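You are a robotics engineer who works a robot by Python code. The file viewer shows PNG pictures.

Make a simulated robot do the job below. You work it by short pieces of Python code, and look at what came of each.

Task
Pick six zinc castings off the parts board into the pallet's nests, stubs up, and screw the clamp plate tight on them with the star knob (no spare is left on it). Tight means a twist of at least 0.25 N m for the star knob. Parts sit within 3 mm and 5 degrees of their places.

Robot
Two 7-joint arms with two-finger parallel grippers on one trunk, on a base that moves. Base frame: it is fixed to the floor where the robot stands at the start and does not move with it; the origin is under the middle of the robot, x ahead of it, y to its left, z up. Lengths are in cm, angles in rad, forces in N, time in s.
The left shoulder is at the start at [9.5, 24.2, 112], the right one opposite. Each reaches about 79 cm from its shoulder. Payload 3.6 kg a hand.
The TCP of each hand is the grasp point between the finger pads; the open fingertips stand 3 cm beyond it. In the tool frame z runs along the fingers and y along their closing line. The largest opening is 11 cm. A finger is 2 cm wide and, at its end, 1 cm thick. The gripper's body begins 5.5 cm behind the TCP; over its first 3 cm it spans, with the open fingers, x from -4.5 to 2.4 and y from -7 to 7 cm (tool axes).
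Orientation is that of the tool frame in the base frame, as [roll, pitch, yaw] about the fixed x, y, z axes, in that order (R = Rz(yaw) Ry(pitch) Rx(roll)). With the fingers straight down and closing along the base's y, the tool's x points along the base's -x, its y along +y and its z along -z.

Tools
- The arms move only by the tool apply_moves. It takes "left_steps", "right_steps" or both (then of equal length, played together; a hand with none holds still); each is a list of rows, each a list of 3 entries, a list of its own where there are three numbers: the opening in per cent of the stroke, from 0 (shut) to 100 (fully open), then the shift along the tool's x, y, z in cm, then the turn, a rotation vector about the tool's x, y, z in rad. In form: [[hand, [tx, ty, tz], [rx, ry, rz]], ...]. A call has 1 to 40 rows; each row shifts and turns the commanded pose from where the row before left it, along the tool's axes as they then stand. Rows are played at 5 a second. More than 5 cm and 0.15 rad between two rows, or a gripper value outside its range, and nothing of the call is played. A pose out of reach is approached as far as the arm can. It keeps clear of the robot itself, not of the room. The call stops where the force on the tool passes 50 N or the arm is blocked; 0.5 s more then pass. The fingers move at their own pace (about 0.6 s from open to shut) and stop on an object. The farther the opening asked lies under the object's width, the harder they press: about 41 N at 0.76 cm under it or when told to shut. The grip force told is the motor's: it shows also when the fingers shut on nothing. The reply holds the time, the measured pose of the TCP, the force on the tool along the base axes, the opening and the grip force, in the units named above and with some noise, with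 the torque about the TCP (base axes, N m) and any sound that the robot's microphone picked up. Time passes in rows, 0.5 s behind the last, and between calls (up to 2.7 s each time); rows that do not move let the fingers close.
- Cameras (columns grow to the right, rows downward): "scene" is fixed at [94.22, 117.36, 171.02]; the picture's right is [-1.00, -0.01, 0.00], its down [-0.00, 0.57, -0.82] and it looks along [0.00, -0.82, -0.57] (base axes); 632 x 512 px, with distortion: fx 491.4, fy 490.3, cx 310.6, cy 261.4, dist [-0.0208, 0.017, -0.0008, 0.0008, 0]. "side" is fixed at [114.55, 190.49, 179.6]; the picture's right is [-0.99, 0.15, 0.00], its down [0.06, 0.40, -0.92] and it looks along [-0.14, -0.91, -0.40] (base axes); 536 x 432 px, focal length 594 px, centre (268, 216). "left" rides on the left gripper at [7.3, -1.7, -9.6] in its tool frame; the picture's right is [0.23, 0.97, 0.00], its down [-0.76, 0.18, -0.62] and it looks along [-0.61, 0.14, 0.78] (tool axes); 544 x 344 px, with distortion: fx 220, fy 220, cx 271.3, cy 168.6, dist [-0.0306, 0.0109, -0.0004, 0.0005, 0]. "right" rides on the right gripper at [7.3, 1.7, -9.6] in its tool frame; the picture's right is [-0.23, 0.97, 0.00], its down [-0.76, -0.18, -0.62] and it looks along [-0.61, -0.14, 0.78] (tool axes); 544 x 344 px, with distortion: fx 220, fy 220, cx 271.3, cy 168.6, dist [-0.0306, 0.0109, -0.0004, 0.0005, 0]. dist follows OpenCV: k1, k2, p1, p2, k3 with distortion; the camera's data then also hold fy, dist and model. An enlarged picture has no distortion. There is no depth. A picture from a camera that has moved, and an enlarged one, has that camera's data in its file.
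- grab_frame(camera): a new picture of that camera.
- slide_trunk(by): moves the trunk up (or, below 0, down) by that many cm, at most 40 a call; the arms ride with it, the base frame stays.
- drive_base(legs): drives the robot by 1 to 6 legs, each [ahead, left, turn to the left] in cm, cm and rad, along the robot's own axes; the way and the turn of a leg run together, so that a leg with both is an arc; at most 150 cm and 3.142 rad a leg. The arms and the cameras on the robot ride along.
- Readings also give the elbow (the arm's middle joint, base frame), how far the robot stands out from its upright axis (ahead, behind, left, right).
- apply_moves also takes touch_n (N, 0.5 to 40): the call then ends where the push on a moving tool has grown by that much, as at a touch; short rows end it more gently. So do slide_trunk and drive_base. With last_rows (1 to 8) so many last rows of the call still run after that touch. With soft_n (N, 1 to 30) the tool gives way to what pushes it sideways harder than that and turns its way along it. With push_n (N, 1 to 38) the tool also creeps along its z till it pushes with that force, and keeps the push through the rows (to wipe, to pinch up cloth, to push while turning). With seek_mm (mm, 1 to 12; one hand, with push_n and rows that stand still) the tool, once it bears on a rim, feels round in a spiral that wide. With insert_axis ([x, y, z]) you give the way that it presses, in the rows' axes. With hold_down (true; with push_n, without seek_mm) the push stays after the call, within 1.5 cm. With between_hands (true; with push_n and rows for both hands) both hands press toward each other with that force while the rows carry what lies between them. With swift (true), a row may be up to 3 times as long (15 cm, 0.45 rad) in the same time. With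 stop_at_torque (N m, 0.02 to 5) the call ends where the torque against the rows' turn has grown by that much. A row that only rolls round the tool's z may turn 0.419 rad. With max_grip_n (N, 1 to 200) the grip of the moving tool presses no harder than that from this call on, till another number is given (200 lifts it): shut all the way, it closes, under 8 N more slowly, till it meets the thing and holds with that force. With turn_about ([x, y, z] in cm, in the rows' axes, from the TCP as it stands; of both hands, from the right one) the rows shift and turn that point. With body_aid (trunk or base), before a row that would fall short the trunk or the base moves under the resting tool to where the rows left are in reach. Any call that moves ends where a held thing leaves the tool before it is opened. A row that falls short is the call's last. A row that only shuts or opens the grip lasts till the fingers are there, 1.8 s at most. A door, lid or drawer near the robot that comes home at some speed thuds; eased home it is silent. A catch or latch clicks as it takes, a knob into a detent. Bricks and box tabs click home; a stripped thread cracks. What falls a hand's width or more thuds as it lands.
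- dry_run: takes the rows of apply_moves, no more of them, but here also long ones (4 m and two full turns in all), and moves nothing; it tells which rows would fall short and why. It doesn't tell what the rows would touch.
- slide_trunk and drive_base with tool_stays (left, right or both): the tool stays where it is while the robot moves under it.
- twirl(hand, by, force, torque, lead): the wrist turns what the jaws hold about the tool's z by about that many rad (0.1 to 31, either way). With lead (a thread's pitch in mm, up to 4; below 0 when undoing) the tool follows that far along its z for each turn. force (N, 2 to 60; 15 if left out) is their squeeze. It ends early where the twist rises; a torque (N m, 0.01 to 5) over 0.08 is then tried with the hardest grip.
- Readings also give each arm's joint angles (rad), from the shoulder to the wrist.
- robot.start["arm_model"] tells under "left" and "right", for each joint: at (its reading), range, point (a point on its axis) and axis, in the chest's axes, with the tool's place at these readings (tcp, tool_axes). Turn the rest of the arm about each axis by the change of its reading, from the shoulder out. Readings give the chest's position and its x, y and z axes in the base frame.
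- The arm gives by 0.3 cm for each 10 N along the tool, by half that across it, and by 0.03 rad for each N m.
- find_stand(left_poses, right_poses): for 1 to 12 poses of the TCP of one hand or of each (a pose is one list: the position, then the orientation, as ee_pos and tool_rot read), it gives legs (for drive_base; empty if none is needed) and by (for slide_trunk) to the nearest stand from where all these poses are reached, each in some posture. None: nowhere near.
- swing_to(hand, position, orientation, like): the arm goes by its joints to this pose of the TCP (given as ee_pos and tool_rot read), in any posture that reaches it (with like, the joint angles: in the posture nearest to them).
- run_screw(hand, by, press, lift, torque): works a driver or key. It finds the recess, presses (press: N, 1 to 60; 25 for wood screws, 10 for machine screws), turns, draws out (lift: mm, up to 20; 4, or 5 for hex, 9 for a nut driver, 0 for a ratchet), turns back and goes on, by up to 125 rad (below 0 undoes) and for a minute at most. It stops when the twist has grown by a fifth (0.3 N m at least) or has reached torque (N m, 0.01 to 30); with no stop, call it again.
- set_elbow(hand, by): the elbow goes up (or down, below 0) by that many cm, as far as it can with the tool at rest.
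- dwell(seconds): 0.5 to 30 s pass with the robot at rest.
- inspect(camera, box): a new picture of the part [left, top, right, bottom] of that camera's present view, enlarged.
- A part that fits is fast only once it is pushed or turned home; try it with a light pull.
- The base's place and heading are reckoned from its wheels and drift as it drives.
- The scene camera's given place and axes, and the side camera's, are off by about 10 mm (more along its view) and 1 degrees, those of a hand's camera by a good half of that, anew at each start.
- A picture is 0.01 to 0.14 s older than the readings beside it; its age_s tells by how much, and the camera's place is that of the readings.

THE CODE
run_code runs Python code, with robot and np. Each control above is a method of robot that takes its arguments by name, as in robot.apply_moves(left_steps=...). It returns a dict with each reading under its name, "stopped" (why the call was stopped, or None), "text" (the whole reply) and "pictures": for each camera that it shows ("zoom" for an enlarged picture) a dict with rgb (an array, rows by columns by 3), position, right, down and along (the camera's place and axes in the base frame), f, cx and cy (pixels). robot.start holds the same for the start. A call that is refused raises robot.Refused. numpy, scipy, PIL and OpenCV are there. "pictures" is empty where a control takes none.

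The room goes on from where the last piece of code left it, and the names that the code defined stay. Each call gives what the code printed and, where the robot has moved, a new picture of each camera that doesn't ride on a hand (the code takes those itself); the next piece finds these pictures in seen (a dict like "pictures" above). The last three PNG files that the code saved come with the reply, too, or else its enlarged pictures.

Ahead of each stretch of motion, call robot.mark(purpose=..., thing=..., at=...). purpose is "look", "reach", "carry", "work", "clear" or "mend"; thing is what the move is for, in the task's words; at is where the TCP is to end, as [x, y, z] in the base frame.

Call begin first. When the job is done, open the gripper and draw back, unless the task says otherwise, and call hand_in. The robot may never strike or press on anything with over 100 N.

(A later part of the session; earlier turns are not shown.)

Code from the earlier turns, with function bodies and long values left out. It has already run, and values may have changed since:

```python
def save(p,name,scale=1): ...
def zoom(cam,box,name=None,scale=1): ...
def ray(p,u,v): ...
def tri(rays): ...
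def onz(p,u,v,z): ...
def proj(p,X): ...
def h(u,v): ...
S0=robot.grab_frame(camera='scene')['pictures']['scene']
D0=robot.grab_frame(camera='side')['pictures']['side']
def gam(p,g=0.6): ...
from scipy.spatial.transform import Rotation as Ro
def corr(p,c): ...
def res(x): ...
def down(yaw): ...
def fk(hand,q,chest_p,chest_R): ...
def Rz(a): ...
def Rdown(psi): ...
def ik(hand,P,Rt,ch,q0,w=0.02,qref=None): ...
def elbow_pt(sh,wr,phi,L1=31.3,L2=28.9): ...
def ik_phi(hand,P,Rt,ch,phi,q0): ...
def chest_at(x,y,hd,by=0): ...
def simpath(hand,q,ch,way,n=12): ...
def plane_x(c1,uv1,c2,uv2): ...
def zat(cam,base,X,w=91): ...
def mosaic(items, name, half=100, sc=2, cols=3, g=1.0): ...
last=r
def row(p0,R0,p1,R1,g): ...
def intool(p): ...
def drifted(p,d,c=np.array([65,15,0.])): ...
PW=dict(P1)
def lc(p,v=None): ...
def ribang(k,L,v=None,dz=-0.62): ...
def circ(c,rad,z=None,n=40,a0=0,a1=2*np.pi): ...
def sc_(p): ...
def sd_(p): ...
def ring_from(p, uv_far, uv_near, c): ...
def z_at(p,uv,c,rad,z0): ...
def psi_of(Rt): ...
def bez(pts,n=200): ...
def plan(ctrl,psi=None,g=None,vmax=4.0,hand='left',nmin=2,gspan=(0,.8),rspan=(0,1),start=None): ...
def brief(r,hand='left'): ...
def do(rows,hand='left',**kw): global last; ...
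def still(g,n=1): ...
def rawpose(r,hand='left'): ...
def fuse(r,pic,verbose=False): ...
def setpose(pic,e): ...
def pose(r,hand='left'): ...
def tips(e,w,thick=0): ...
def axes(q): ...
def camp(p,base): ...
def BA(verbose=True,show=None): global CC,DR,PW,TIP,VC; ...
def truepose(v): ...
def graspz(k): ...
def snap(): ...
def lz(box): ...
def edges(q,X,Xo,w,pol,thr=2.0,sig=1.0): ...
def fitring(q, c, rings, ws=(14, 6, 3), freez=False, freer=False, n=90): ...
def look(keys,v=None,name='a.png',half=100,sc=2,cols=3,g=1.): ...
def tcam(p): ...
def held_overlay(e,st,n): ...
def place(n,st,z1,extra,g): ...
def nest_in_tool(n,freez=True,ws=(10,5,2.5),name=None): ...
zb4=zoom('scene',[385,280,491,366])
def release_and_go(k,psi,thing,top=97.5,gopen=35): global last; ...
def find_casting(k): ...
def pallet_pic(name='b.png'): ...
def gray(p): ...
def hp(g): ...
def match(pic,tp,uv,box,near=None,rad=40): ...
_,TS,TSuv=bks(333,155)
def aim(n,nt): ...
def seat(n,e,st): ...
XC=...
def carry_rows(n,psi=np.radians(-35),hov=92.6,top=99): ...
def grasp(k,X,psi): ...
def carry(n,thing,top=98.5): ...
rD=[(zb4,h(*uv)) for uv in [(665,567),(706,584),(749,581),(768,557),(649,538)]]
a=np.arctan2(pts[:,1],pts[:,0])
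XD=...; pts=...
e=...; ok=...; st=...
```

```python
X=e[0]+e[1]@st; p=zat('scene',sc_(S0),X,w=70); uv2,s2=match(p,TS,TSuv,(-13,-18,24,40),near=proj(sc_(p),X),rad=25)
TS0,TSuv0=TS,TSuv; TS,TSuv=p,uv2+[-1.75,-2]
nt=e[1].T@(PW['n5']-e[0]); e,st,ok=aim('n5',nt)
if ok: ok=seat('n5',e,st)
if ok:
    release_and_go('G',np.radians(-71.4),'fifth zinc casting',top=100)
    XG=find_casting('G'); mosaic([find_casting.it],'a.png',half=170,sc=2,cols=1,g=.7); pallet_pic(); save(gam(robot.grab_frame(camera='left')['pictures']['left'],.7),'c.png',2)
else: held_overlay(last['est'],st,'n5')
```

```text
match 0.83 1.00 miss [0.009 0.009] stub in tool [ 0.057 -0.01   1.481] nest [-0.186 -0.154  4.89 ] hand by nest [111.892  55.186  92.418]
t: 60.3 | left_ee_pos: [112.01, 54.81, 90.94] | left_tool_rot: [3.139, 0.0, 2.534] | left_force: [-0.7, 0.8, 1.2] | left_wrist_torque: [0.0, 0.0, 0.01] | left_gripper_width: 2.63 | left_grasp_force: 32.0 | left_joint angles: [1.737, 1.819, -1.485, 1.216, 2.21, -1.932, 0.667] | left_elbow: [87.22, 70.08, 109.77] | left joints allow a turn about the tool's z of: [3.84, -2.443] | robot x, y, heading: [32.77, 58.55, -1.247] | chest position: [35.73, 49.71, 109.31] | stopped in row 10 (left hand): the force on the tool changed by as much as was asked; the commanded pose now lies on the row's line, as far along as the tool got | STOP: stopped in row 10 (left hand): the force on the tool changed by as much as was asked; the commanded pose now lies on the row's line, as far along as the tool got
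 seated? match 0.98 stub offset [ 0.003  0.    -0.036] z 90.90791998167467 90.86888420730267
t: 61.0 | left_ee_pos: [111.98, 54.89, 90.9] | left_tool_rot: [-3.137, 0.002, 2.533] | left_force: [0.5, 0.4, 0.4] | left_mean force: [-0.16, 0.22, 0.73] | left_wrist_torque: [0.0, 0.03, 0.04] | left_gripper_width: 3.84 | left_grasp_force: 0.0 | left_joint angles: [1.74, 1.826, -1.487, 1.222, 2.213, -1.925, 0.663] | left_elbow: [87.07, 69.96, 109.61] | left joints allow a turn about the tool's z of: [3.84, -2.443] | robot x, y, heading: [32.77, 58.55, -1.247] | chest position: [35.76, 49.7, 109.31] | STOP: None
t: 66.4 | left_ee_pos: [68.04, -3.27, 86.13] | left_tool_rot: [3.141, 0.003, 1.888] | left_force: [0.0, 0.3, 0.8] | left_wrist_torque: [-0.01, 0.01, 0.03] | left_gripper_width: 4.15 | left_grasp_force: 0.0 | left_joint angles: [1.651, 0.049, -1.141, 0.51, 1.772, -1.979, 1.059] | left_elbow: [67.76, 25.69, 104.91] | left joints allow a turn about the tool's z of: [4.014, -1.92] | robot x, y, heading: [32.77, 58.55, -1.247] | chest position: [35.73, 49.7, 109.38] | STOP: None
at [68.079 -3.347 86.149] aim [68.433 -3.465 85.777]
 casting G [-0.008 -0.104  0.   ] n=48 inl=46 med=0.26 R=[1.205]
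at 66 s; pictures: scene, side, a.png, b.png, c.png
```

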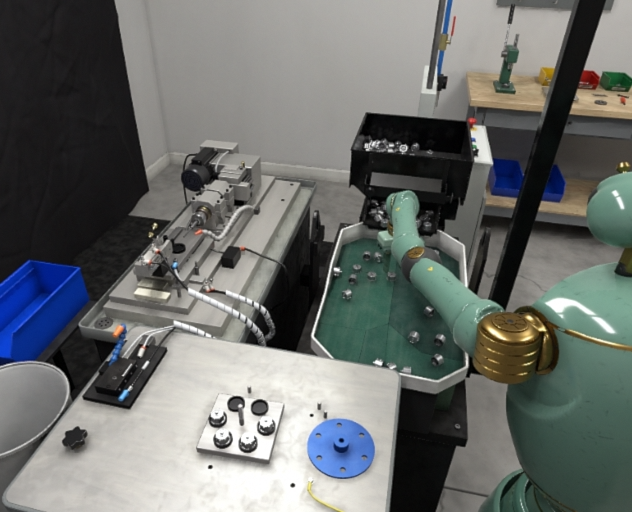

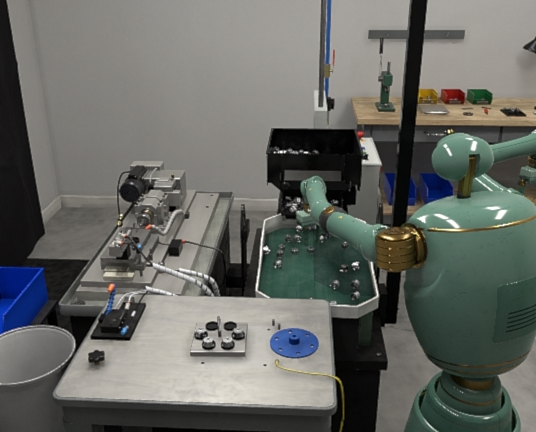

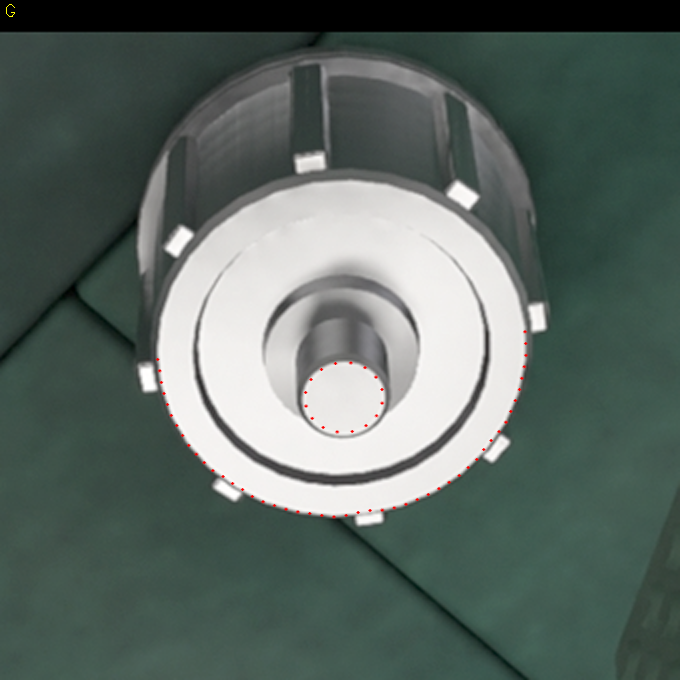

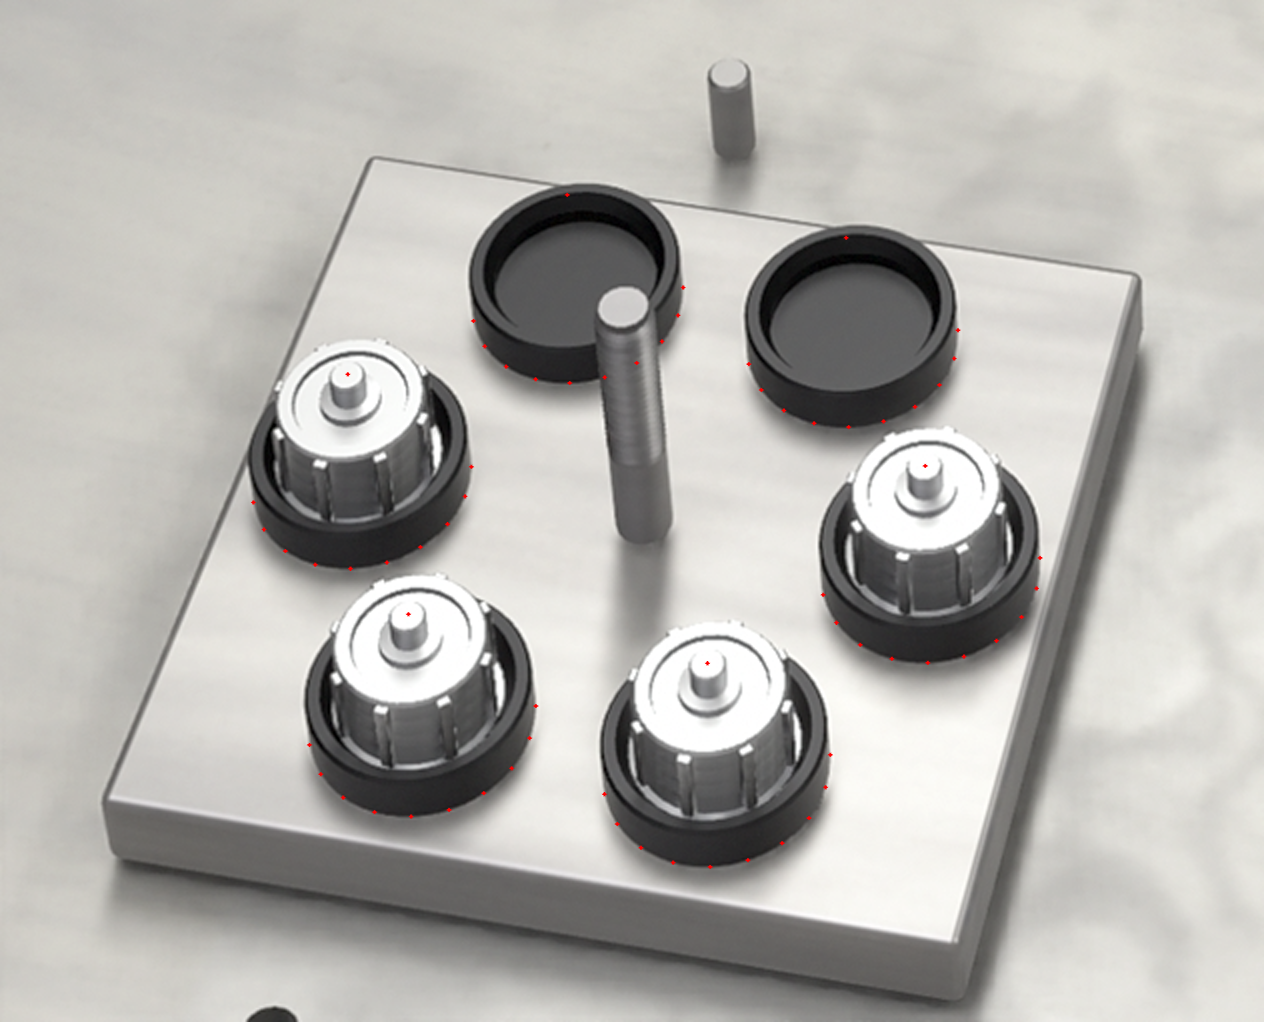

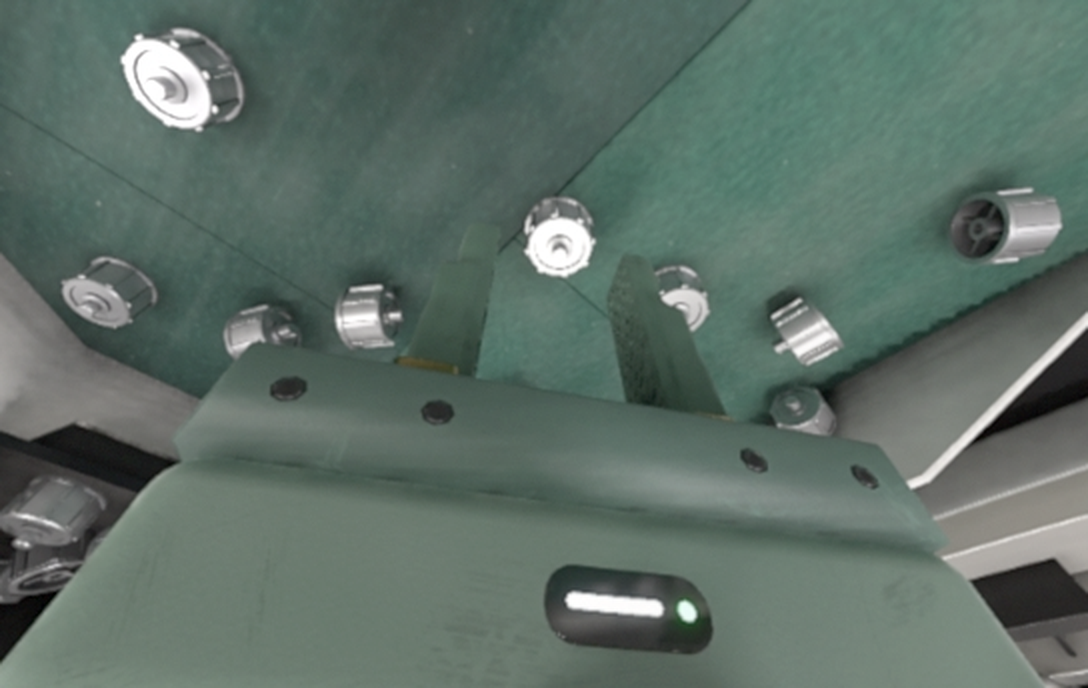

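```python
chn=(np.array(last['chest position']),np.array(last['chest axes']).T); qn=np.array(last['left_joint angles'])
def chest_by(by,x=32.77,y=58.55,hd=-1.247):
    th=np.radians(14.0-0.63*by); return Rz(hd)@np.array([9.35+36.3*(np.sin(th)-np.sin(np.radians(14))),0,109.35+by])+[x,y,0],Rz(hd)@Ro.from_euler('y',th).as_matrix()
for k,ps in(('G',-71.4),('H',-83.2),('E',-90)):
    for by in(0,-2.8,-5,-7):
        for dz in(0,6):
            q,er,m=ik('left',np.r_[PW[k][:2],graspz(k)+dz],Rdown(np.radians(ps)),chest_by(by),qn,w=.1); print(k,by,dz,q.round(2),round(er,2))
p,Rt=pose(last)
for k in 'GHE': print(k,robot.dry_run(left_steps=[row(p,Rt,np.r_[PW[k][:2],graspz(k)],Rt,37)])['text'])
```

```text
G 0 0 [ 1.64 -0.02 -1.16  0.33  1.72 -1.86  0.92] 0.0
G 0 6 [ 1.71  0.03 -1.12  0.45  1.81 -2.05  1.07] 0.0
G -2.8 0 [ 1.65  0.1  -1.14  0.63  1.8  -2.02  1.15] 0.0
G -2.8 6 [ 1.75  0.11 -1.13  0.64  1.92 -2.18  1.24] 0.0
G -5 0 [ 1.69  0.16 -1.15  0.76  1.88 -2.11  1.26] 0.0
G -5 6 [ 1.81  0.15 -1.15  0.74  2.03 -2.25  1.34] 0.0
G -7 0 [ 1.74  0.19 -1.17  0.84  1.97 -2.17  1.34] 0.0
G -7 6 [ 1.87  0.18 -1.19  0.8   2.12 -2.29  1.41] 0.0
H 0 0 [ 1.67  0.02 -1.15  0.19  1.69 -1.8   0.52] 0.87
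H 0 6 [ 1.76  0.01 -1.12  0.2   1.75 -1.95  0.59] 0.57
H -2.8 0 [ 1.7   0.1  -1.12  0.39  1.75 -1.95  0.68] 0.0
H -2.8 6 [ 1.79  0.1  -1.08  0.41  1.83 -2.11  0.78] 0.0
H -5 0 [ 1.71  0.18 -1.1   0.59  1.82 -2.08  0.85] 0.0
H -5 6 [ 1.82  0.17 -1.07  0.57  1.92 -2.23  0.93] 0.0
H -7 0 [ 1.75  0.23 -1.09  0.71  1.89 -2.17  0.96] 0.0
H -7 6 [ 1.86  0.21 -1.09  0.66  2.01 -2.31  1.03] 0.0
E 0 0 [ 1.66 -0.31 -1.2   0.19  1.69 -1.8   0.73] 0.79
E 0 6 [ 1.76 -0.31 -1.14  0.2   1.76 -1.95  0.8 ] 0.49
E -2.8 0 [ 1.7  -0.23 -1.16  0.39  1.74 -1.95  0.9 ] 0.0
E -2.8 6 [ 1.79 -0.23 -1.12  0.41  1.84 -2.11  0.99] 0.0
E -5 0 [ 1.72 -0.15 -1.15  0.58  1.82 -2.07  1.06] 0.0
E -5 6 [ 1.83 -0.17 -1.12  0.56  1.93 -2.21  1.13] 0.0
E -7 0 [ 1.76 -0.11 -1.15  0.69  1.9  -2.15  1.16] 0.0
E -7 6 [ 1.87 -0.14 -1.13  0.64  2.03 -2.28  1.23] 0.0
G every row is in reach
H left hand would fall short: row 1 (row 1: the arm is stretched; short by 2.3 cm and 0.0 rad; the last pose is in reach with the trunk moved by -15.0 cm; with body_aid the robot looks for a place from which the rows are in reach)
E left hand would fall short: row 1 (row 1: the arm is stretched; short by 3.2 cm and 0.0 rad; the last pose is in reach with the trunk moved by -15.0 cm; with body_aid the robot looks for a place from which the rows are in reach)
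at 66 s; pictures: scene, side
```

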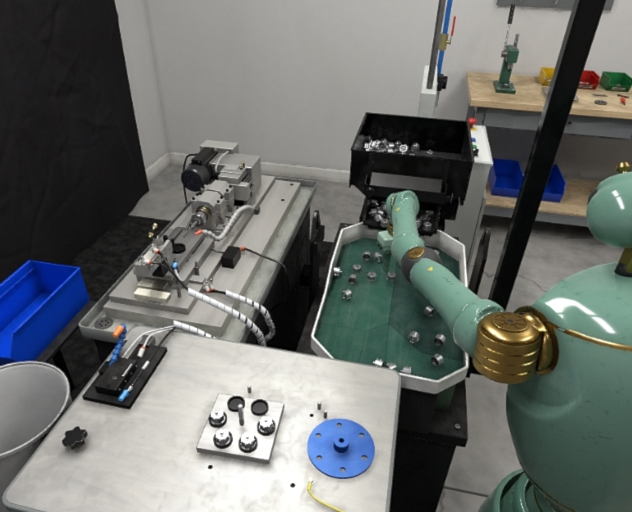

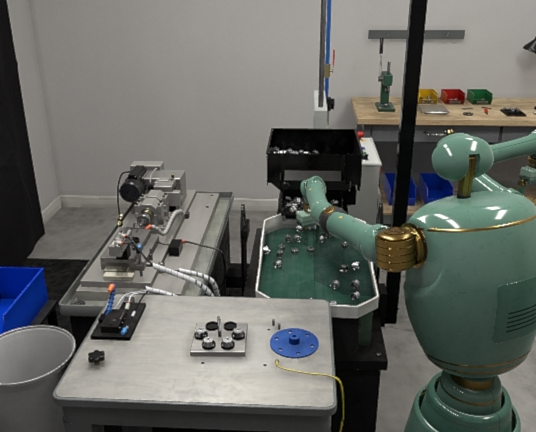

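```python
robot.mark(purpose='reach',thing='fifth zinc casting',at=[*XG[:2].tolist(),graspz('G')])
last=robot.slide_trunk(by=-7,tool_stays='left'); brief(last); snap()
XG=find_casting('G'); p,Rt=pose(last); print(p)
for k in 'GH': print(k,robot.dry_run(left_steps=[row(p,Rt,np.r_[PW[k][:2],graspz(k)],Rt,37)])['text'])
```

```text
t: 68.2 | left_ee_pos: [68.14, -3.27, 86.02] | left_tool_rot: [-3.14, 0.005, 1.888] | left_force: [0.5, 0.3, 0.3] | left_wrist_torque: [0.04, 0.01, 0.0] | left_gripper_width: 4.15 | left_grasp_force: 0.1 | left_joint angles: [1.782, 0.213, -1.122, 0.909, 2.035, -2.285, 1.45] | left_elbow: [73.85, 24.83, 99.05] | robot x, y, heading: [32.77, 58.56, -1.247] | chest position: [36.9, 46.74, 102.36] | STOP: None
 casting G [-0.082  0.291 -0.   ] n=18 inl=14 med=0.49 R=[1.205]
[68.176 -3.272 86.165]
G every row is in reach
H every row is in reach
at 68 s; pictures: scene, side, 204_zoom.png
```

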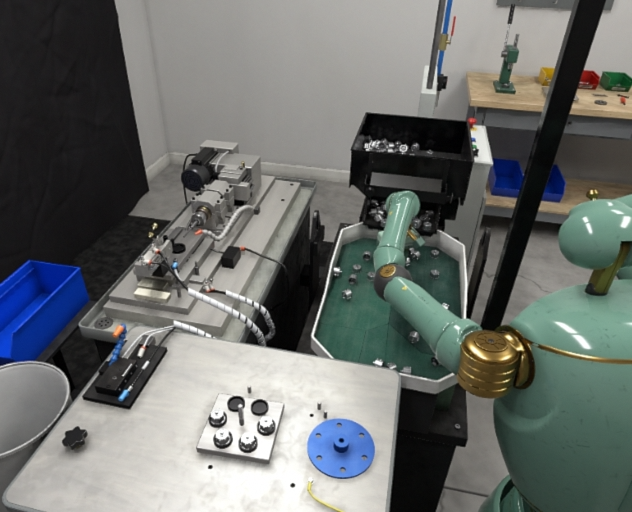

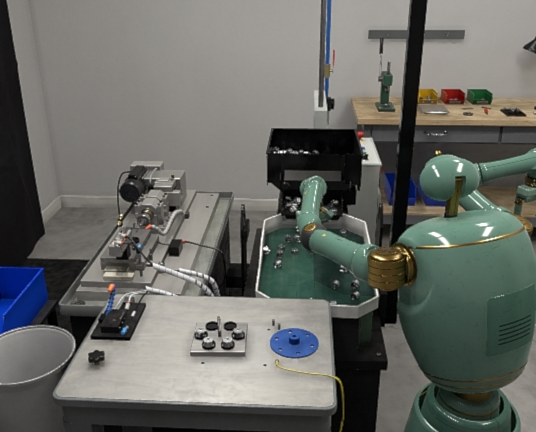

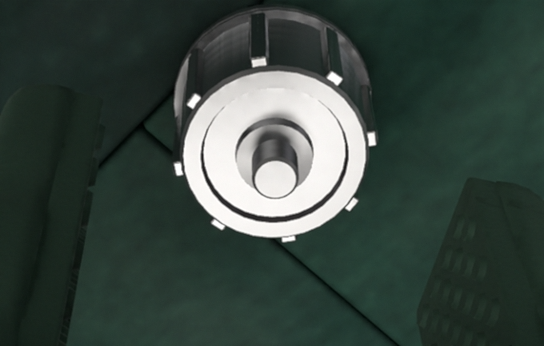

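```python
def find_casting(k):
    look([k],name=None); p=look.items[0][1]; q=lc(p); edges.nogreen=False; best=None
    for dx,dy in((0,0),(.12,0),(-.12,0),(0,.12),(0,-.12)):
        try: X=fitring(q,PW[k]+[dx,dy,-.56],[(1.205,0,-1,1)],ws=(10,4,2.5))
        except Exception: continue
        if best is None or len(fitring.P)>best[0]: best=(len(fitring.P),X,fitring.P,fitring.info)
    edges.nogreen=True; X=best[1]+[0,0,.56]; print(' casting',k,X-PW[k],best[3]); assert best[0]>38
    find_casting.it=(k,p,proj(q,X-[0,0,.8]),[best[2],proj(q,circ(X,.25,n=16))])
    return X
XG=find_casting('G')
if grasp('G',XG,np.radians(-71.4)): e,st,ok=carry('n0','fifth zinc casting to its nest',top=97); print(ok)
```

```text
casting G [-0.008 -0.023 -0.   ] n=48 inl=46 med=0.25 R=[1.205]
t: 70.2 | left_ee_pos: [68.49, -3.49, 83.3] | left_tool_rot: [-3.139, 0.002, 1.898] | left_force: [-0.4, 0.1, -0.7] | left_wrist_torque: [0.0, 0.01, 0.0] | left_gripper_width: 2.62 | left_grasp_force: 32.1 | left_joint angles: [1.733, 0.208, -1.117, 0.89, 1.955, -2.217, 1.395] | left_elbow: [73.69, 24.72, 97.6] | left joints allow a turn about the tool's z of: [4.363, -1.745] | robot x, y, heading: [32.77, 58.55, -1.247] | chest position: [36.91, 46.71, 102.35] | STOP: None
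 stud clearance while low 4.975345741080251
t: 75.1 | left_ee_pos: [108.85, 51.04, 92.34] | left_tool_rot: [3.136, -0.007, 2.527] | left_force: [-0.5, -0.6, -0.5] | left_wrist_torque: [-0.02, 0.01, 0.02] | left_gripper_width: 2.62 | left_grasp_force: 32.8 | left_joint angles: [1.775, 1.88, -1.168, 1.41, 2.442, -2.356, 1.051] | left_elbow: [87.28, 68.34, 103.49] | left joints allow a turn about the tool's z of: [4.363, -2.618] | robot x, y, heading: [32.77, 58.55, -1.247] | chest position: [36.9, 46.76, 102.05] | STOP: None
at [108.832  51.128  92.375] aim [108.762  51.115  92.5  ]
 nest n0 world [ 0.004 -0.044  0.   ] [-0.006 -0.041  0.028] n=88 inl=83 med=0.28 R=[1.85 1.6 ]
 match 0.82 0.73 miss [0.013 0.013] stub in tool [-0.029 -0.005  1.427] nest [ 0.002 -0.11   4.817] hand by nest [108.838  51.169  92.347]
True
at 75 s; pictures: scene, side, b.png, a.png
```

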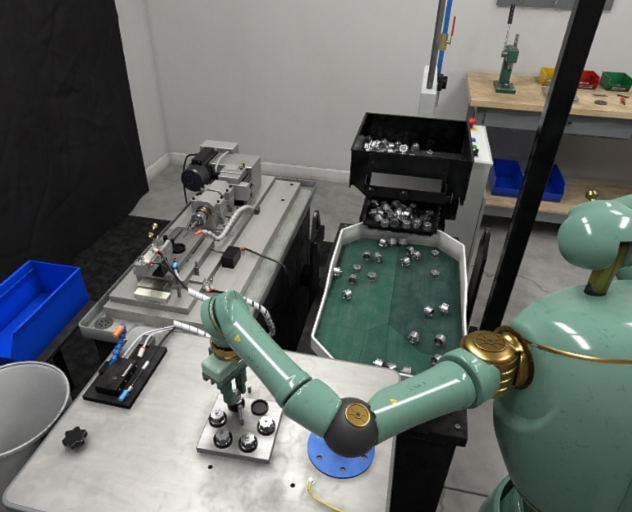

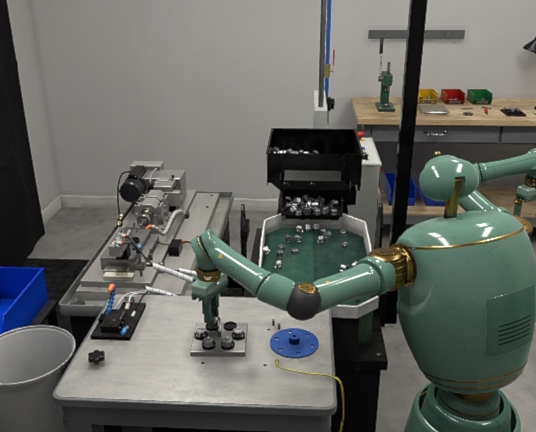

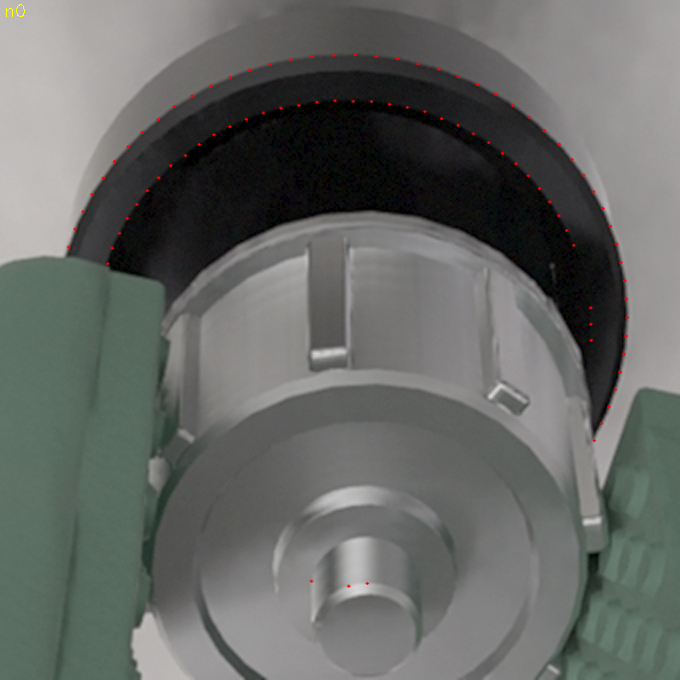

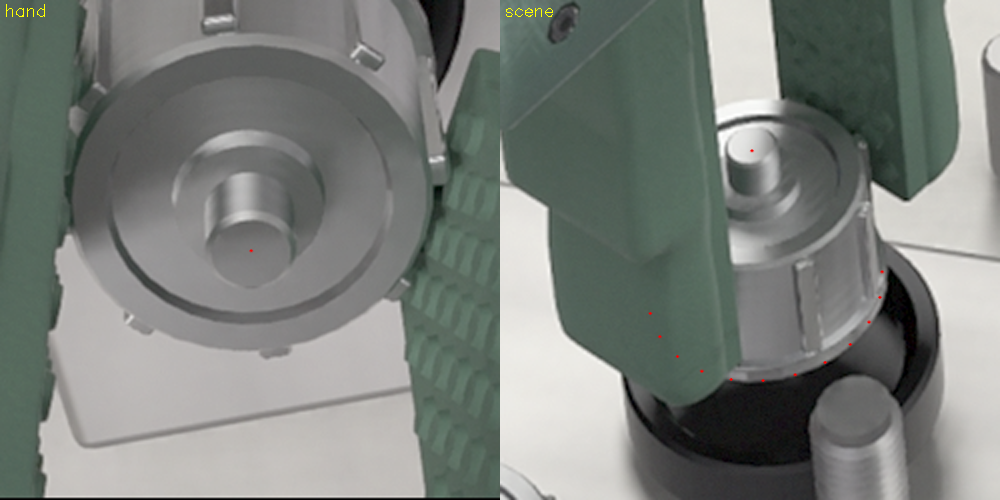

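```python
ok=seat('n0',e,st)
if ok:
    release_and_go('H',np.radians(-83.2),'sixth zinc casting',top=97,gopen=32)
    XH=find_casting('H'); mosaic([find_casting.it],'a.png',half=170,sc=2,cols=1,g=.7); pallet_pic(); save(gam(robot.grab_frame(camera='left')['pictures']['left'],.7),'c.png',2)
else: held_overlay(last['est'],st,'n0')
```

```text
t: 77.4 | left_ee_pos: [108.77, 51.09, 90.88] | left_tool_rot: [-3.141, 0.001, 2.534] | left_force: [0.1, 2.3, 1.9] | left_wrist_torque: [0.04, -0.03, -0.03] | left_gripper_width: 2.62 | left_grasp_force: 32.5 | left_joint angles: [1.796, 1.894, -1.237, 1.433, 2.391, -2.262, 1.004] | left_elbow: [87.26, 68.92, 103.23] | left joints allow a turn about the tool's z of: [4.363, -2.793] | robot x, y, heading: [32.77, 58.55, -1.247] | chest position: [36.86, 46.79, 102.06] | stopped in row 9 (left hand): the force on the tool changed by as much as was asked; the commanded pose now lies on the row's line, as far along as the tool got | STOP: stopped in row 9 (left hand): the force on the tool changed by as much as was asked; the commanded pose now lies on the row's line, as far along as the tool got
 seated? match 0.76 stub offset [ 0.     0.    -0.072] z 90.82166767742038 90.81689021750488
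t: 78.0 | left_ee_pos: [108.74, 51.08, 90.89] | left_tool_rot: [-3.138, -0.001, 2.535] | left_force: [-0.5, 0.2, -0.2] | left_mean force: [-0.24, 0.7, 0.66] | left_wrist_torque: [-0.03, 0.0, -0.05] | left_gripper_width: 3.53 | left_grasp_force: 0.0 | left_joint angles: [1.798, 1.897, -1.237, 1.435, 2.393, -2.258, 1.0] | left_elbow: [87.01, 69.54, 103.13] | left joints allow a turn about the tool's z of: [4.363, -2.793] | robot x, y, heading: [32.77, 58.55, -1.247] | chest position: [36.88, 46.77, 102.05] | STOP: None
t: 82.6 | left_ee_pos: [78.72, 3.24, 93.27] | left_tool_rot: [-3.138, 0.0, 1.758] | left_force: [0.5, -0.3, 0.7] | left_wrist_torque: [0.01, 0.04, 0.0] | left_gripper_width: 4.13 | left_grasp_force: 0.1 | left_joint angles: [-1.0, 2.562, 1.508, 1.14, 2.45, -2.115, 1.157] | left_elbow: [82.83, 31.57, 107.91] | left hand out of reach, approached as far as the arm can: row 17 (row 17: joint 2 at its end (1 is at the shoulder); short by 1.9 cm and 0.035 rad) | left joints allow a turn about the tool's z of: [4.189, -1.745] | robot x, y, heading: [32.77, 58.56, -1.247] | chest position: [36.89, 46.76, 102.1] | STOP: None
at [78.687  3.264 93.228] aim [74.515 -3.409 85.778]
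 casting H [ 0.029 -0.072  0.   ] n=24 inl=24 med=0.05 R=[1.205]
Traceback (most recent call last):
  File "code43", line 5, in <module>
    XH=find_casting('H'); mosaic([find_casting.it],'a.png',half=170,sc=2,cols=1,g=.7); pallet_pic(); save(gam(robot.grab_frame(camera='left')['pictures']['left'],.7),'c.png',2)
  File "code42", line 8, in find_casting
    edges.nogreen=True; X=best[1]+[0,0,.56]; print(' casting',k,X-PW[k],best[3]); assert best[0]>38
                                                                                         ^^^^^^^^^^
AssertionError
at 83 s; pictures: scene, side, 223_zoom.png, 224_zoom.png, 230_zoom.png
```

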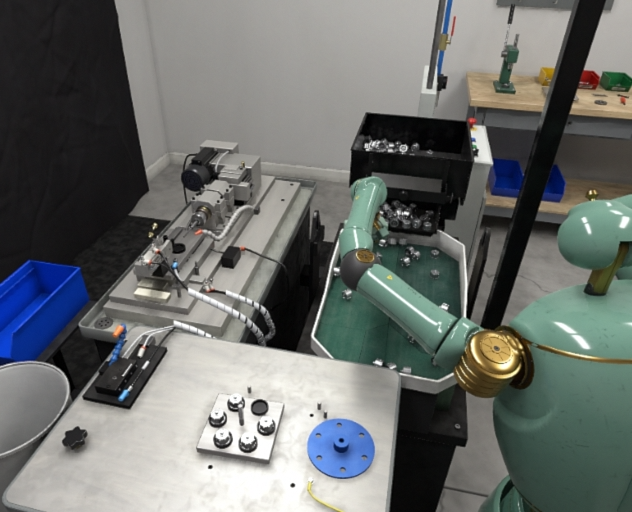

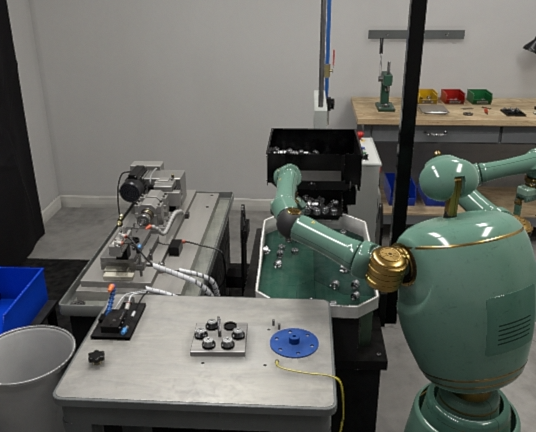

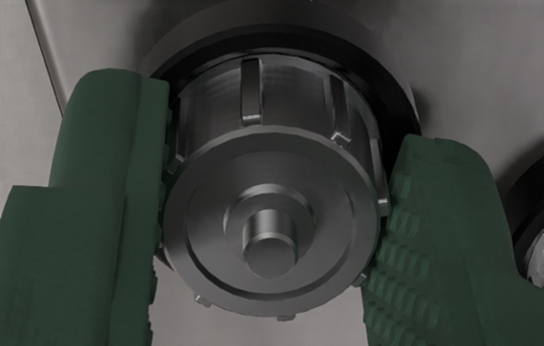

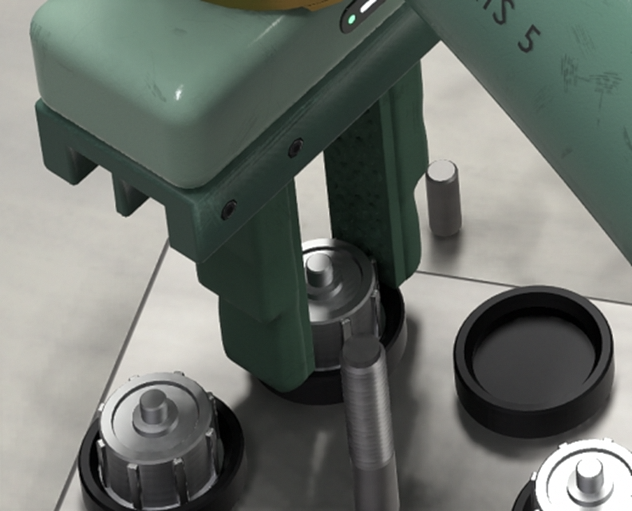

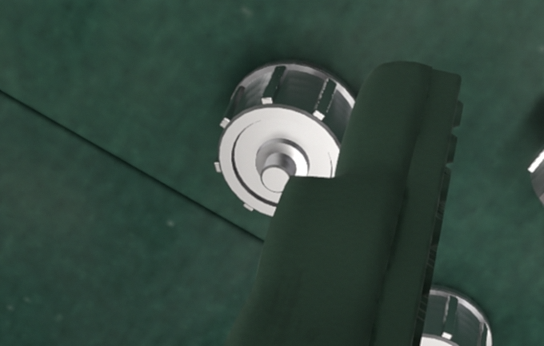

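```python
chn=(np.array(last['chest position']),np.array(last['chest axes']).T); qf=np.array(last['left_joint angles']); p0=last['est'][0]
print('shoulder',fk('left',qf,*chn)[2][1])
def swing_eval(q0,q1,ch,hand='left'):
    a=fk(hand,q0,*ch)[0];b=fk(hand,q1,*ch)[0]; out=[]
    for s in np.linspace(0,1,21):
        p,Rr,pts=fk(hand,q0+(q1-q0)*s,*ch); t=np.clip((p-a)@(b-a)/((b-a)@(b-a)),0,1)
        out.append([np.linalg.norm(p-a-t*(b-a)),*p,*pts[3],np.degrees(np.arccos(-Rr[2,2]))])
    return np.array(out)
for P in [(74.5,-3.4,92),(78,12,94),(80,18,94),(82,22,94),(84,26,94),(86,30,94),(90,30,94),(88,22,94)]:
    q1,er,m=ik('left',np.array(P,float),Rdown(np.radians(-80)),chn,np.array([1.85,1.0,-1.3,1.7,2.35,-2.3,1.3]),w=.3)
    o=swing_eval(qf,q1,chn); print(P,q1.round(2),round(er,2),'dev %.1f'%o[:,0].max(),'tool z',o[:,3].min().round(1),o[:,3].max().round(1),'elbow z',o[:,6].min().round(1),'tilt',o[:,7].max().round(0),'mid',o[12,1:4].round(0))
pallet_pic('a.png');
```

```text
shoulder [ 60.402  52.657 101.476]
code44:8: RuntimeWarning: invalid value encountered in arccos
  out.append([np.linalg.norm(p-a-t*(b-a)),*p,*pts[3],np.degrees(np.arccos(-Rr[2,2]))])
(74.5, -3.4, 92) [ 1.99  0.24 -1.31  0.67  2.22 -2.27  1.1 ] 0.02 dev 53.8 tool z 70.2 104.0 elbow z 89.0 tilt nan mid [106.  34.  73.]
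(78, 12, 94) [ 2.04  0.84 -1.39  1.61  2.54 -2.34  1.51] 0.0 dev 37.8 tool z 86.2 105.6 elbow z 96.9 tilt nan mid [103.  34.  89.]
(80, 18, 94) [ 2.05  1.04 -1.38  1.82  2.6  -2.35  1.54] 0.0 dev 30.8 tool z 89.4 106.4 elbow z 99.2 tilt nan mid [102.  35.  93.]
(82, 22, 94) [ 2.05  1.18 -1.36  1.92  2.64 -2.38  1.52] 0.0 dev 26.5 tool z 91.1 107.3 elbow z 100.6 tilt nan mid [101.  36.  96.]
(84, 26, 94) [ 2.03  1.32 -1.32  2.    2.68 -2.42  1.49] 0.0 dev 23.0 tool z 92.5 108.1 elbow z 101.8 tilt nan mid [101.  37.  99.]
(86, 30, 94) [ 1.99  1.46 -1.26  2.05  2.72 -2.46  1.44] 0.0 dev 20.4 tool z 93.1 109.1 elbow z 102.4 tilt nan mid [100.  38. 101.]
(90, 30, 94) [ 1.97  1.48 -1.25  1.93  2.69 -2.48  1.31] 0.0 dev 19.3 tool z 93.1 109.7 elbow z 102.4 tilt nan mid [103.  39. 102.]
(88, 22, 94) [ 2.    1.22 -1.32  1.76  2.61 -2.44  1.35] 0.0 dev 24.5 tool z 91.1 108.1 elbow z 100.8 tilt nan mid [104.  38.  97.]
at 83 s; pictures: a.png
```

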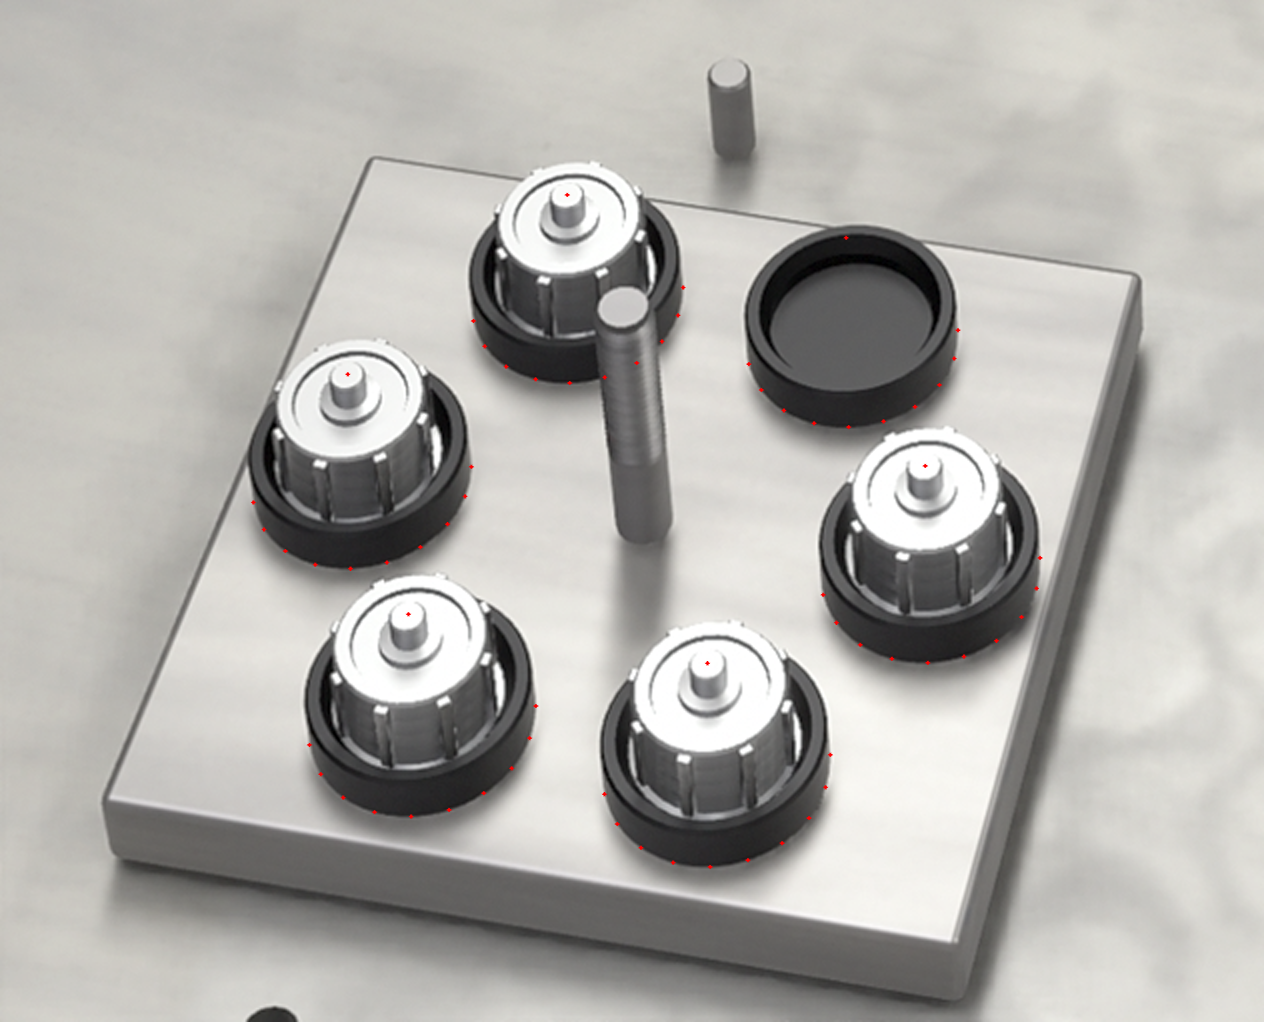

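```python
bar=tri([ray(sc_(S0),*h(633,421)),ray(sd_(D0),*h(486,409))]); print('bar top',bar)
P=np.array([89.5,32,96.]); Rt=Rdown(np.radians(-80))
q1,er,m=ik('left',P,Rt,chn,np.array([1.75,1.45,-1.1,1.9,2.5,-2.4,1.3]),w=.3); o=swing_eval(qf,q1,chn); print(q1,er,m); print(o[::2,:7].round(1))
assert o[:,0].max()<19 and np.linalg.norm(o[:,1:4]-bar[0],axis=1).min()>12
robot.mark(purpose='mend',thing='turn the shoulder back, to reach the sixth zinc casting',at=P.tolist())
last=robot.swing_to(hand='left',position=P.tolist(),orientation=Ro.from_matrix(Rt).as_euler('xyz').tolist(),like=q1.tolist()); brief(last); snap();
```

```text
bar top (array([ 91.66 , -21.098,  93.427]), [0.01437895713414805, 0.014378957134148714])
[ 1.88   1.51  -1.084  1.967  2.86  -2.646  1.452] 0.007778294355266673 0.0027410833882424157
[[  0.   78.7   3.3  93.1  82.8  31.7 107.7]
 [  8.3  85.7   7.8 100.4  84.3  36.4 113.6]
 [ 14.3  91.9  14.4 106.2  85.3  42.5 117.5]
 [ 17.3  96.6  22.3 109.5  86.   49.  119.2]
 [ 17.3  99.7  29.8 109.9  86.5  55.1 118.6]
 [ 16.9 101.   35.8 107.7  87.   60.1 116.2]
 [ 15.5 100.8  39.  104.1  87.7  63.2 112.6]
 [ 13.   99.2  39.5 100.2  88.6  64.4 108.7]
 [  9.2  96.5  37.8  97.2  89.5  63.6 105.3]
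 [  4.7  93.2  34.9  95.8  90.5  61.2 103.1]
 [  0.   89.5  32.   96.   91.2  58.1 102.7]]
t: 87.7 | left_ee_pos: [89.59, 31.95, 96.12] | left_tool_rot: [-3.141, -0.004, 1.745] | left_force: [-0.5, 0.0, 0.3] | left_wrist_torque: [0.01, -0.04, 0.03] | left_gripper_width: 4.13 | left_grasp_force: 0.0 | left_joint angles: [1.784, 1.508, -0.99, 1.967, 2.868, -2.66, 1.464] | left_elbow: [91.23, 58.16, 102.66] | robot x, y, heading: [32.77, 58.55, -1.247] | chest position: [36.8, 46.8, 102.31] | STOP: None
at 88 s; pictures: scene, side
```

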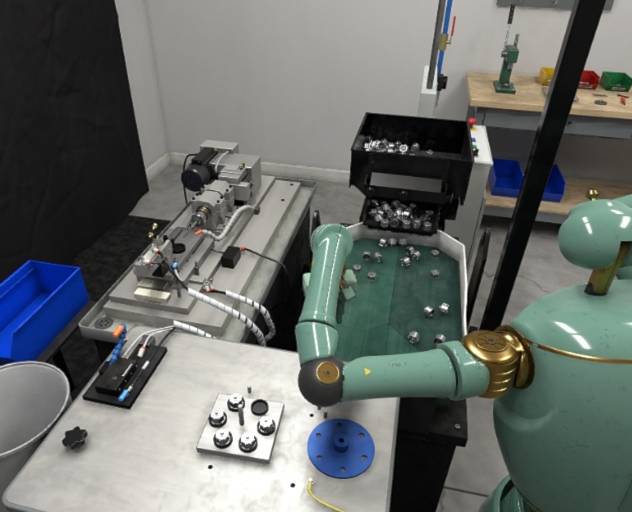

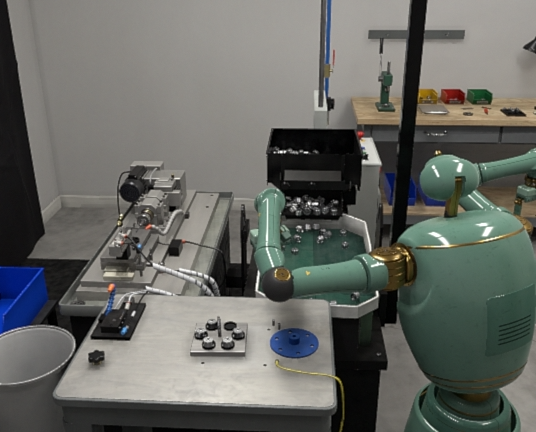

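```python
chn=(np.array(last['chest position']),np.array(last['chest axes']).T); qf=np.array(last['left_joint angles'])
P=np.r_[PW['H'][:2],87.3]; Rt=Rdown(np.radians(-83.2))
q1,er,m=ik('left',P,Rt,chn,np.array([1.85,.23,-1.15,.68,2.0,-2.22,1.0]),w=.3); o=swing_eval(qf,q1,chn); print(q1,er,m); print(o[::2].round(1))
assert o[:,3].min()>87 and o[:,0].max()<12
robot.mark(purpose='reach',thing='sixth zinc casting',at=[*PW['H'][:2].tolist(),graspz('H')])
last=robot.swing_to(hand='left',position=P.tolist(),orientation=Ro.from_matrix(Rt).as_euler('xyz').tolist(),like=q1.tolist()); brief(last); snap()
XH=find_casting('H'); mosaic([find_casting.it],'a.png',half=170,sc=2,cols=1,g=.7); save(gam(robot.grab_frame(camera='left')['pictures']['left'],.7),'c.png',2)
```

```text
[ 1.845  0.253 -1.154  0.739  2.033 -2.246  1.038] 0.0013494446117814911 0.6161540381084887
[[  0.   89.4  32.1  96.   91.1  58.1 102.7   nan]
 [  2.1  89.8  27.8  95.8  91.6  54.3 102.3   2.1]
 [  3.8  89.8  23.4  95.3  91.6  50.3 101.9   3.9]
 [  5.   89.2  19.2  94.7  91.   46.4 101.5   5.1]
 [  5.7  88.3  15.   93.9  90.   42.7 101.3   5.9]
 [  5.9  86.8  11.1  93.   88.5  39.  101.1   6.2]
 [  5.6  85.    7.4  92.   86.5  35.6 100.9   5.9]
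 [  4.9  82.8   4.1  90.9  84.2  32.4 100.9   5.2]
 [  3.6  80.3   1.2  89.7  81.4  29.6 100.8   3.9]
 [  2.   77.5  -1.3  88.5  78.4  27.1 100.9   2.1]
 [  0.   74.5  -3.4  87.3  75.   25.  101.    nan]]
t: 90.3 | left_ee_pos: [74.54, -3.34, 87.18] | left_tool_rot: [3.14, 0.002, 1.69] | left_force: [-0.5, -0.2, -0.2] | left_wrist_torque: [0.0, -0.01, 0.0] | left_gripper_width: 4.13 | left_grasp_force: 0.0 | left_joint angles: [1.848, 0.258, -1.154, 0.756, 2.039, -2.253, 1.054] | left_elbow: [75.19, 24.93, 101.1] | robot x, y, heading: [32.77, 58.55, -1.247] | chest position: [36.82, 46.66, 102.14] | STOP: None
 casting H [-0.093  0.006 -0.   ] n=48 inl=46 med=0.24 R=[1.205]
at 90 s; pictures: scene, side, a.png, c.png
```

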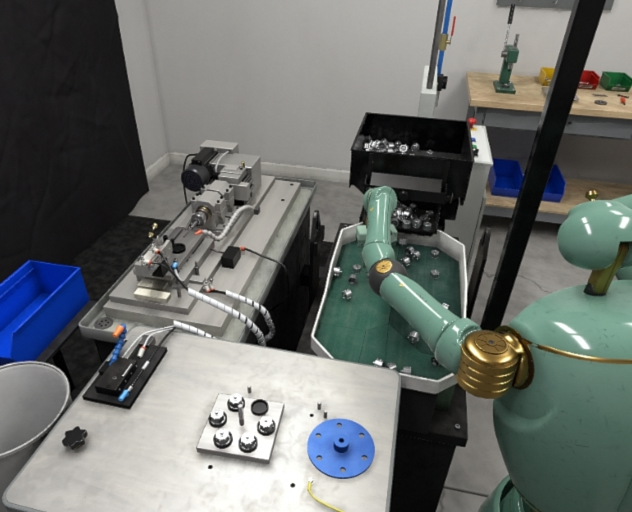

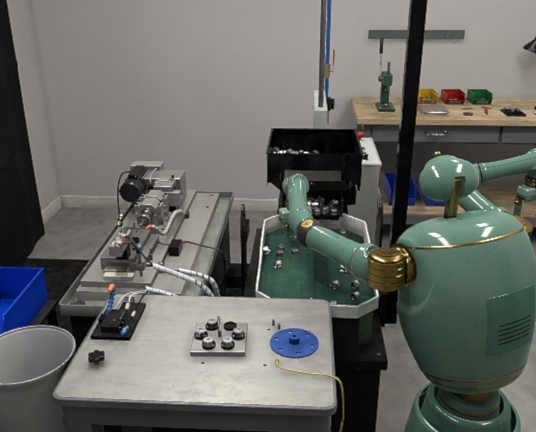

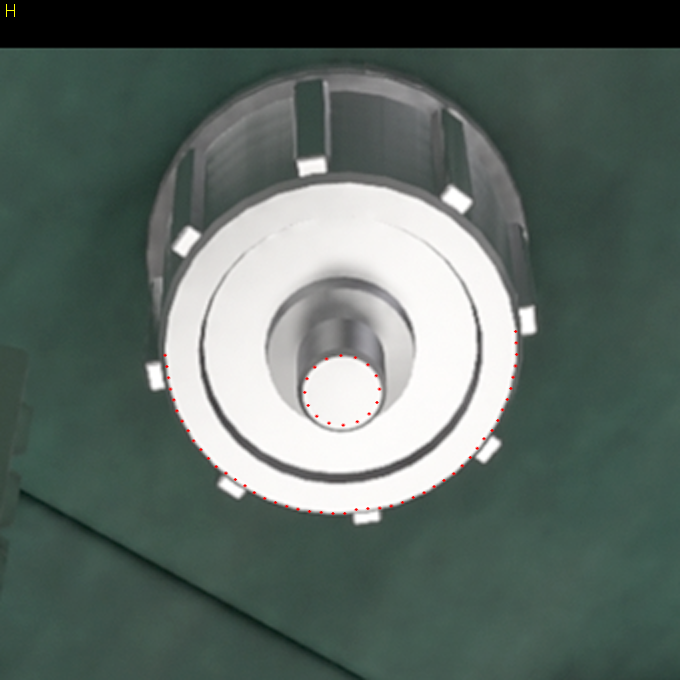

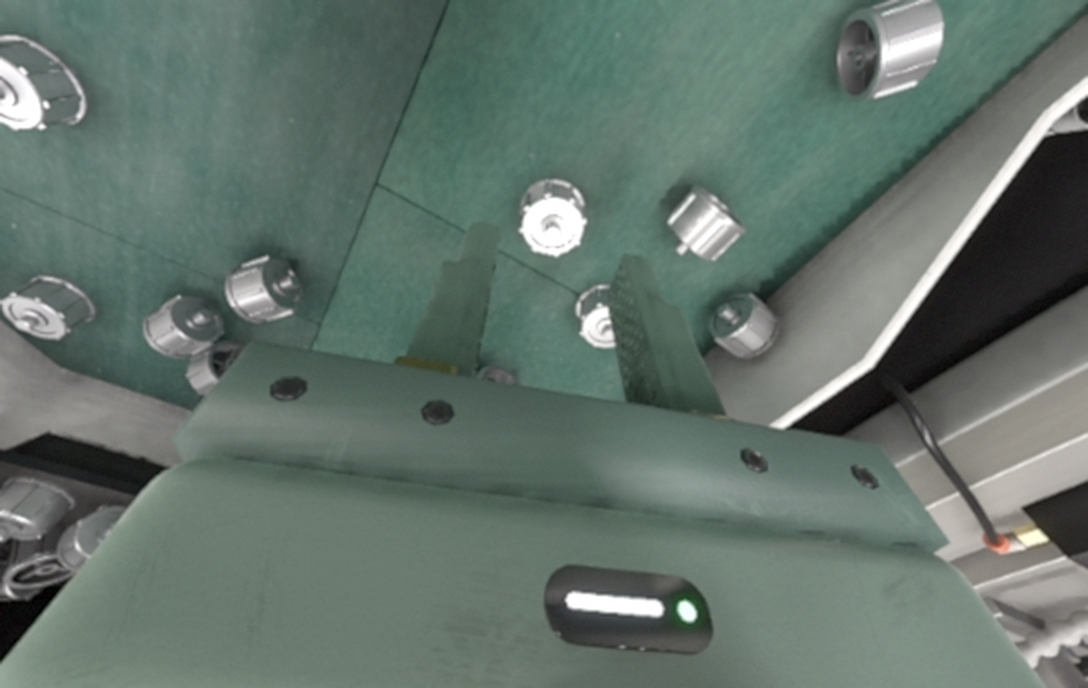

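```python
def carry_rows(n,psi=np.radians(-35),hov=92.6,top=99):
    p,_=pose(last); t=np.r_[PW[n][:2],hov]
    return plan([p+[0,0,6],np.r_[p[:2]*.8+t[:2]*.2,91.5],np.r_[p[:2]*.15+t[:2]*.85+[2,0],93.5],np.r_[t[:2],top],t],psi=psi,vmax=4.2,rspan=(.1,.85))
if grasp('H',XH,np.radians(-83.2)):
    carry_rows('n1',top=95.5); print(plan.pts.round(1).tolist())
    e,st,ok=carry('n1','sixth zinc casting to its nest',top=95.5); print(ok)
```

```text
t: 92.5 | left_ee_pos: [74.49, -3.57, 83.42] | left_tool_rot: [3.14, 0.0, 1.69] | left_force: [0.8, 0.5, -0.3] | left_wrist_torque: [0.01, 0.0, 0.03] | left_gripper_width: 2.63 | left_grasp_force: 32.6 | left_joint angles: [1.775, 0.265, -1.152, 0.775, 1.953, -2.162, 1.002] | left_elbow: [75.36, 25.45, 98.53] | left joints allow a turn about the tool's z of: [4.014, -2.094] | robot x, y, heading: [32.77, 58.55, -1.247] | chest position: [36.8, 46.64, 102.13] | STOP: None
[[74.4, -3.5, 83.7], [74.5, -3.4, 84.8], [74.8, -2.8, 86.5], [75.7, -1.2, 88.4], [77.1, 1.5, 89.7], [79.1, 5.0, 90.6], [81.1, 8.6, 91.1], [83.1, 12.1, 91.4], [85.1, 15.7, 91.7], [87.1, 19.2, 92.0], [89.2, 22.7, 92.3], [91.2, 26.3, 92.6], [93.2, 29.9, 92.8], [95.2, 33.4, 93.1], [97.1, 37.0, 93.4], [99.0, 40.7, 93.8], [100.7, 44.3, 94.2], [102.1, 47.4, 94.5], [103.1, 49.8, 94.5], [103.7, 51.4, 93.9], [103.8, 51.9, 93.0], [103.8, 52.0, 92.6]]
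 stud clearance while low 4.99024176626893
t: 97.3 | left_ee_pos: [104.03, 52.2, 92.39] | left_tool_rot: [-3.141, -0.007, 2.528] | left_force: [-0.4, 0.3, -0.3] | left_wrist_torque: [-0.01, 0.02, -0.02] | left_gripper_width: 2.63 | left_grasp_force: 32.5 | left_joint angles: [1.772, 2.023, -1.192, 1.66, 2.503, -2.304, 1.14] | left_elbow: [84.84, 72.39, 104.2] | left joints allow a turn about the tool's z of: [4.538, -2.793] | robot x, y, heading: [32.77, 58.55, -1.247] | chest position: [36.81, 46.7, 102.18] | STOP: None
at [103.96   52.088  92.431] aim [103.83   51.966  92.5  ]
 nest n1 world [-0.008 -0.032  0.   ] [-0.034 -0.023  0.083] n=84 inl=82 med=0.29 R=[1.85 1.6 ]
 match 0.85 0.68 miss [0.016 0.016] stub in tool [-0.034  0.002  1.576] nest [ 0.014 -0.207  4.82 ] hand by nest [103.994  52.111  92.348]
True
at 97 s; pictures: scene, side, b.png, a.png
```

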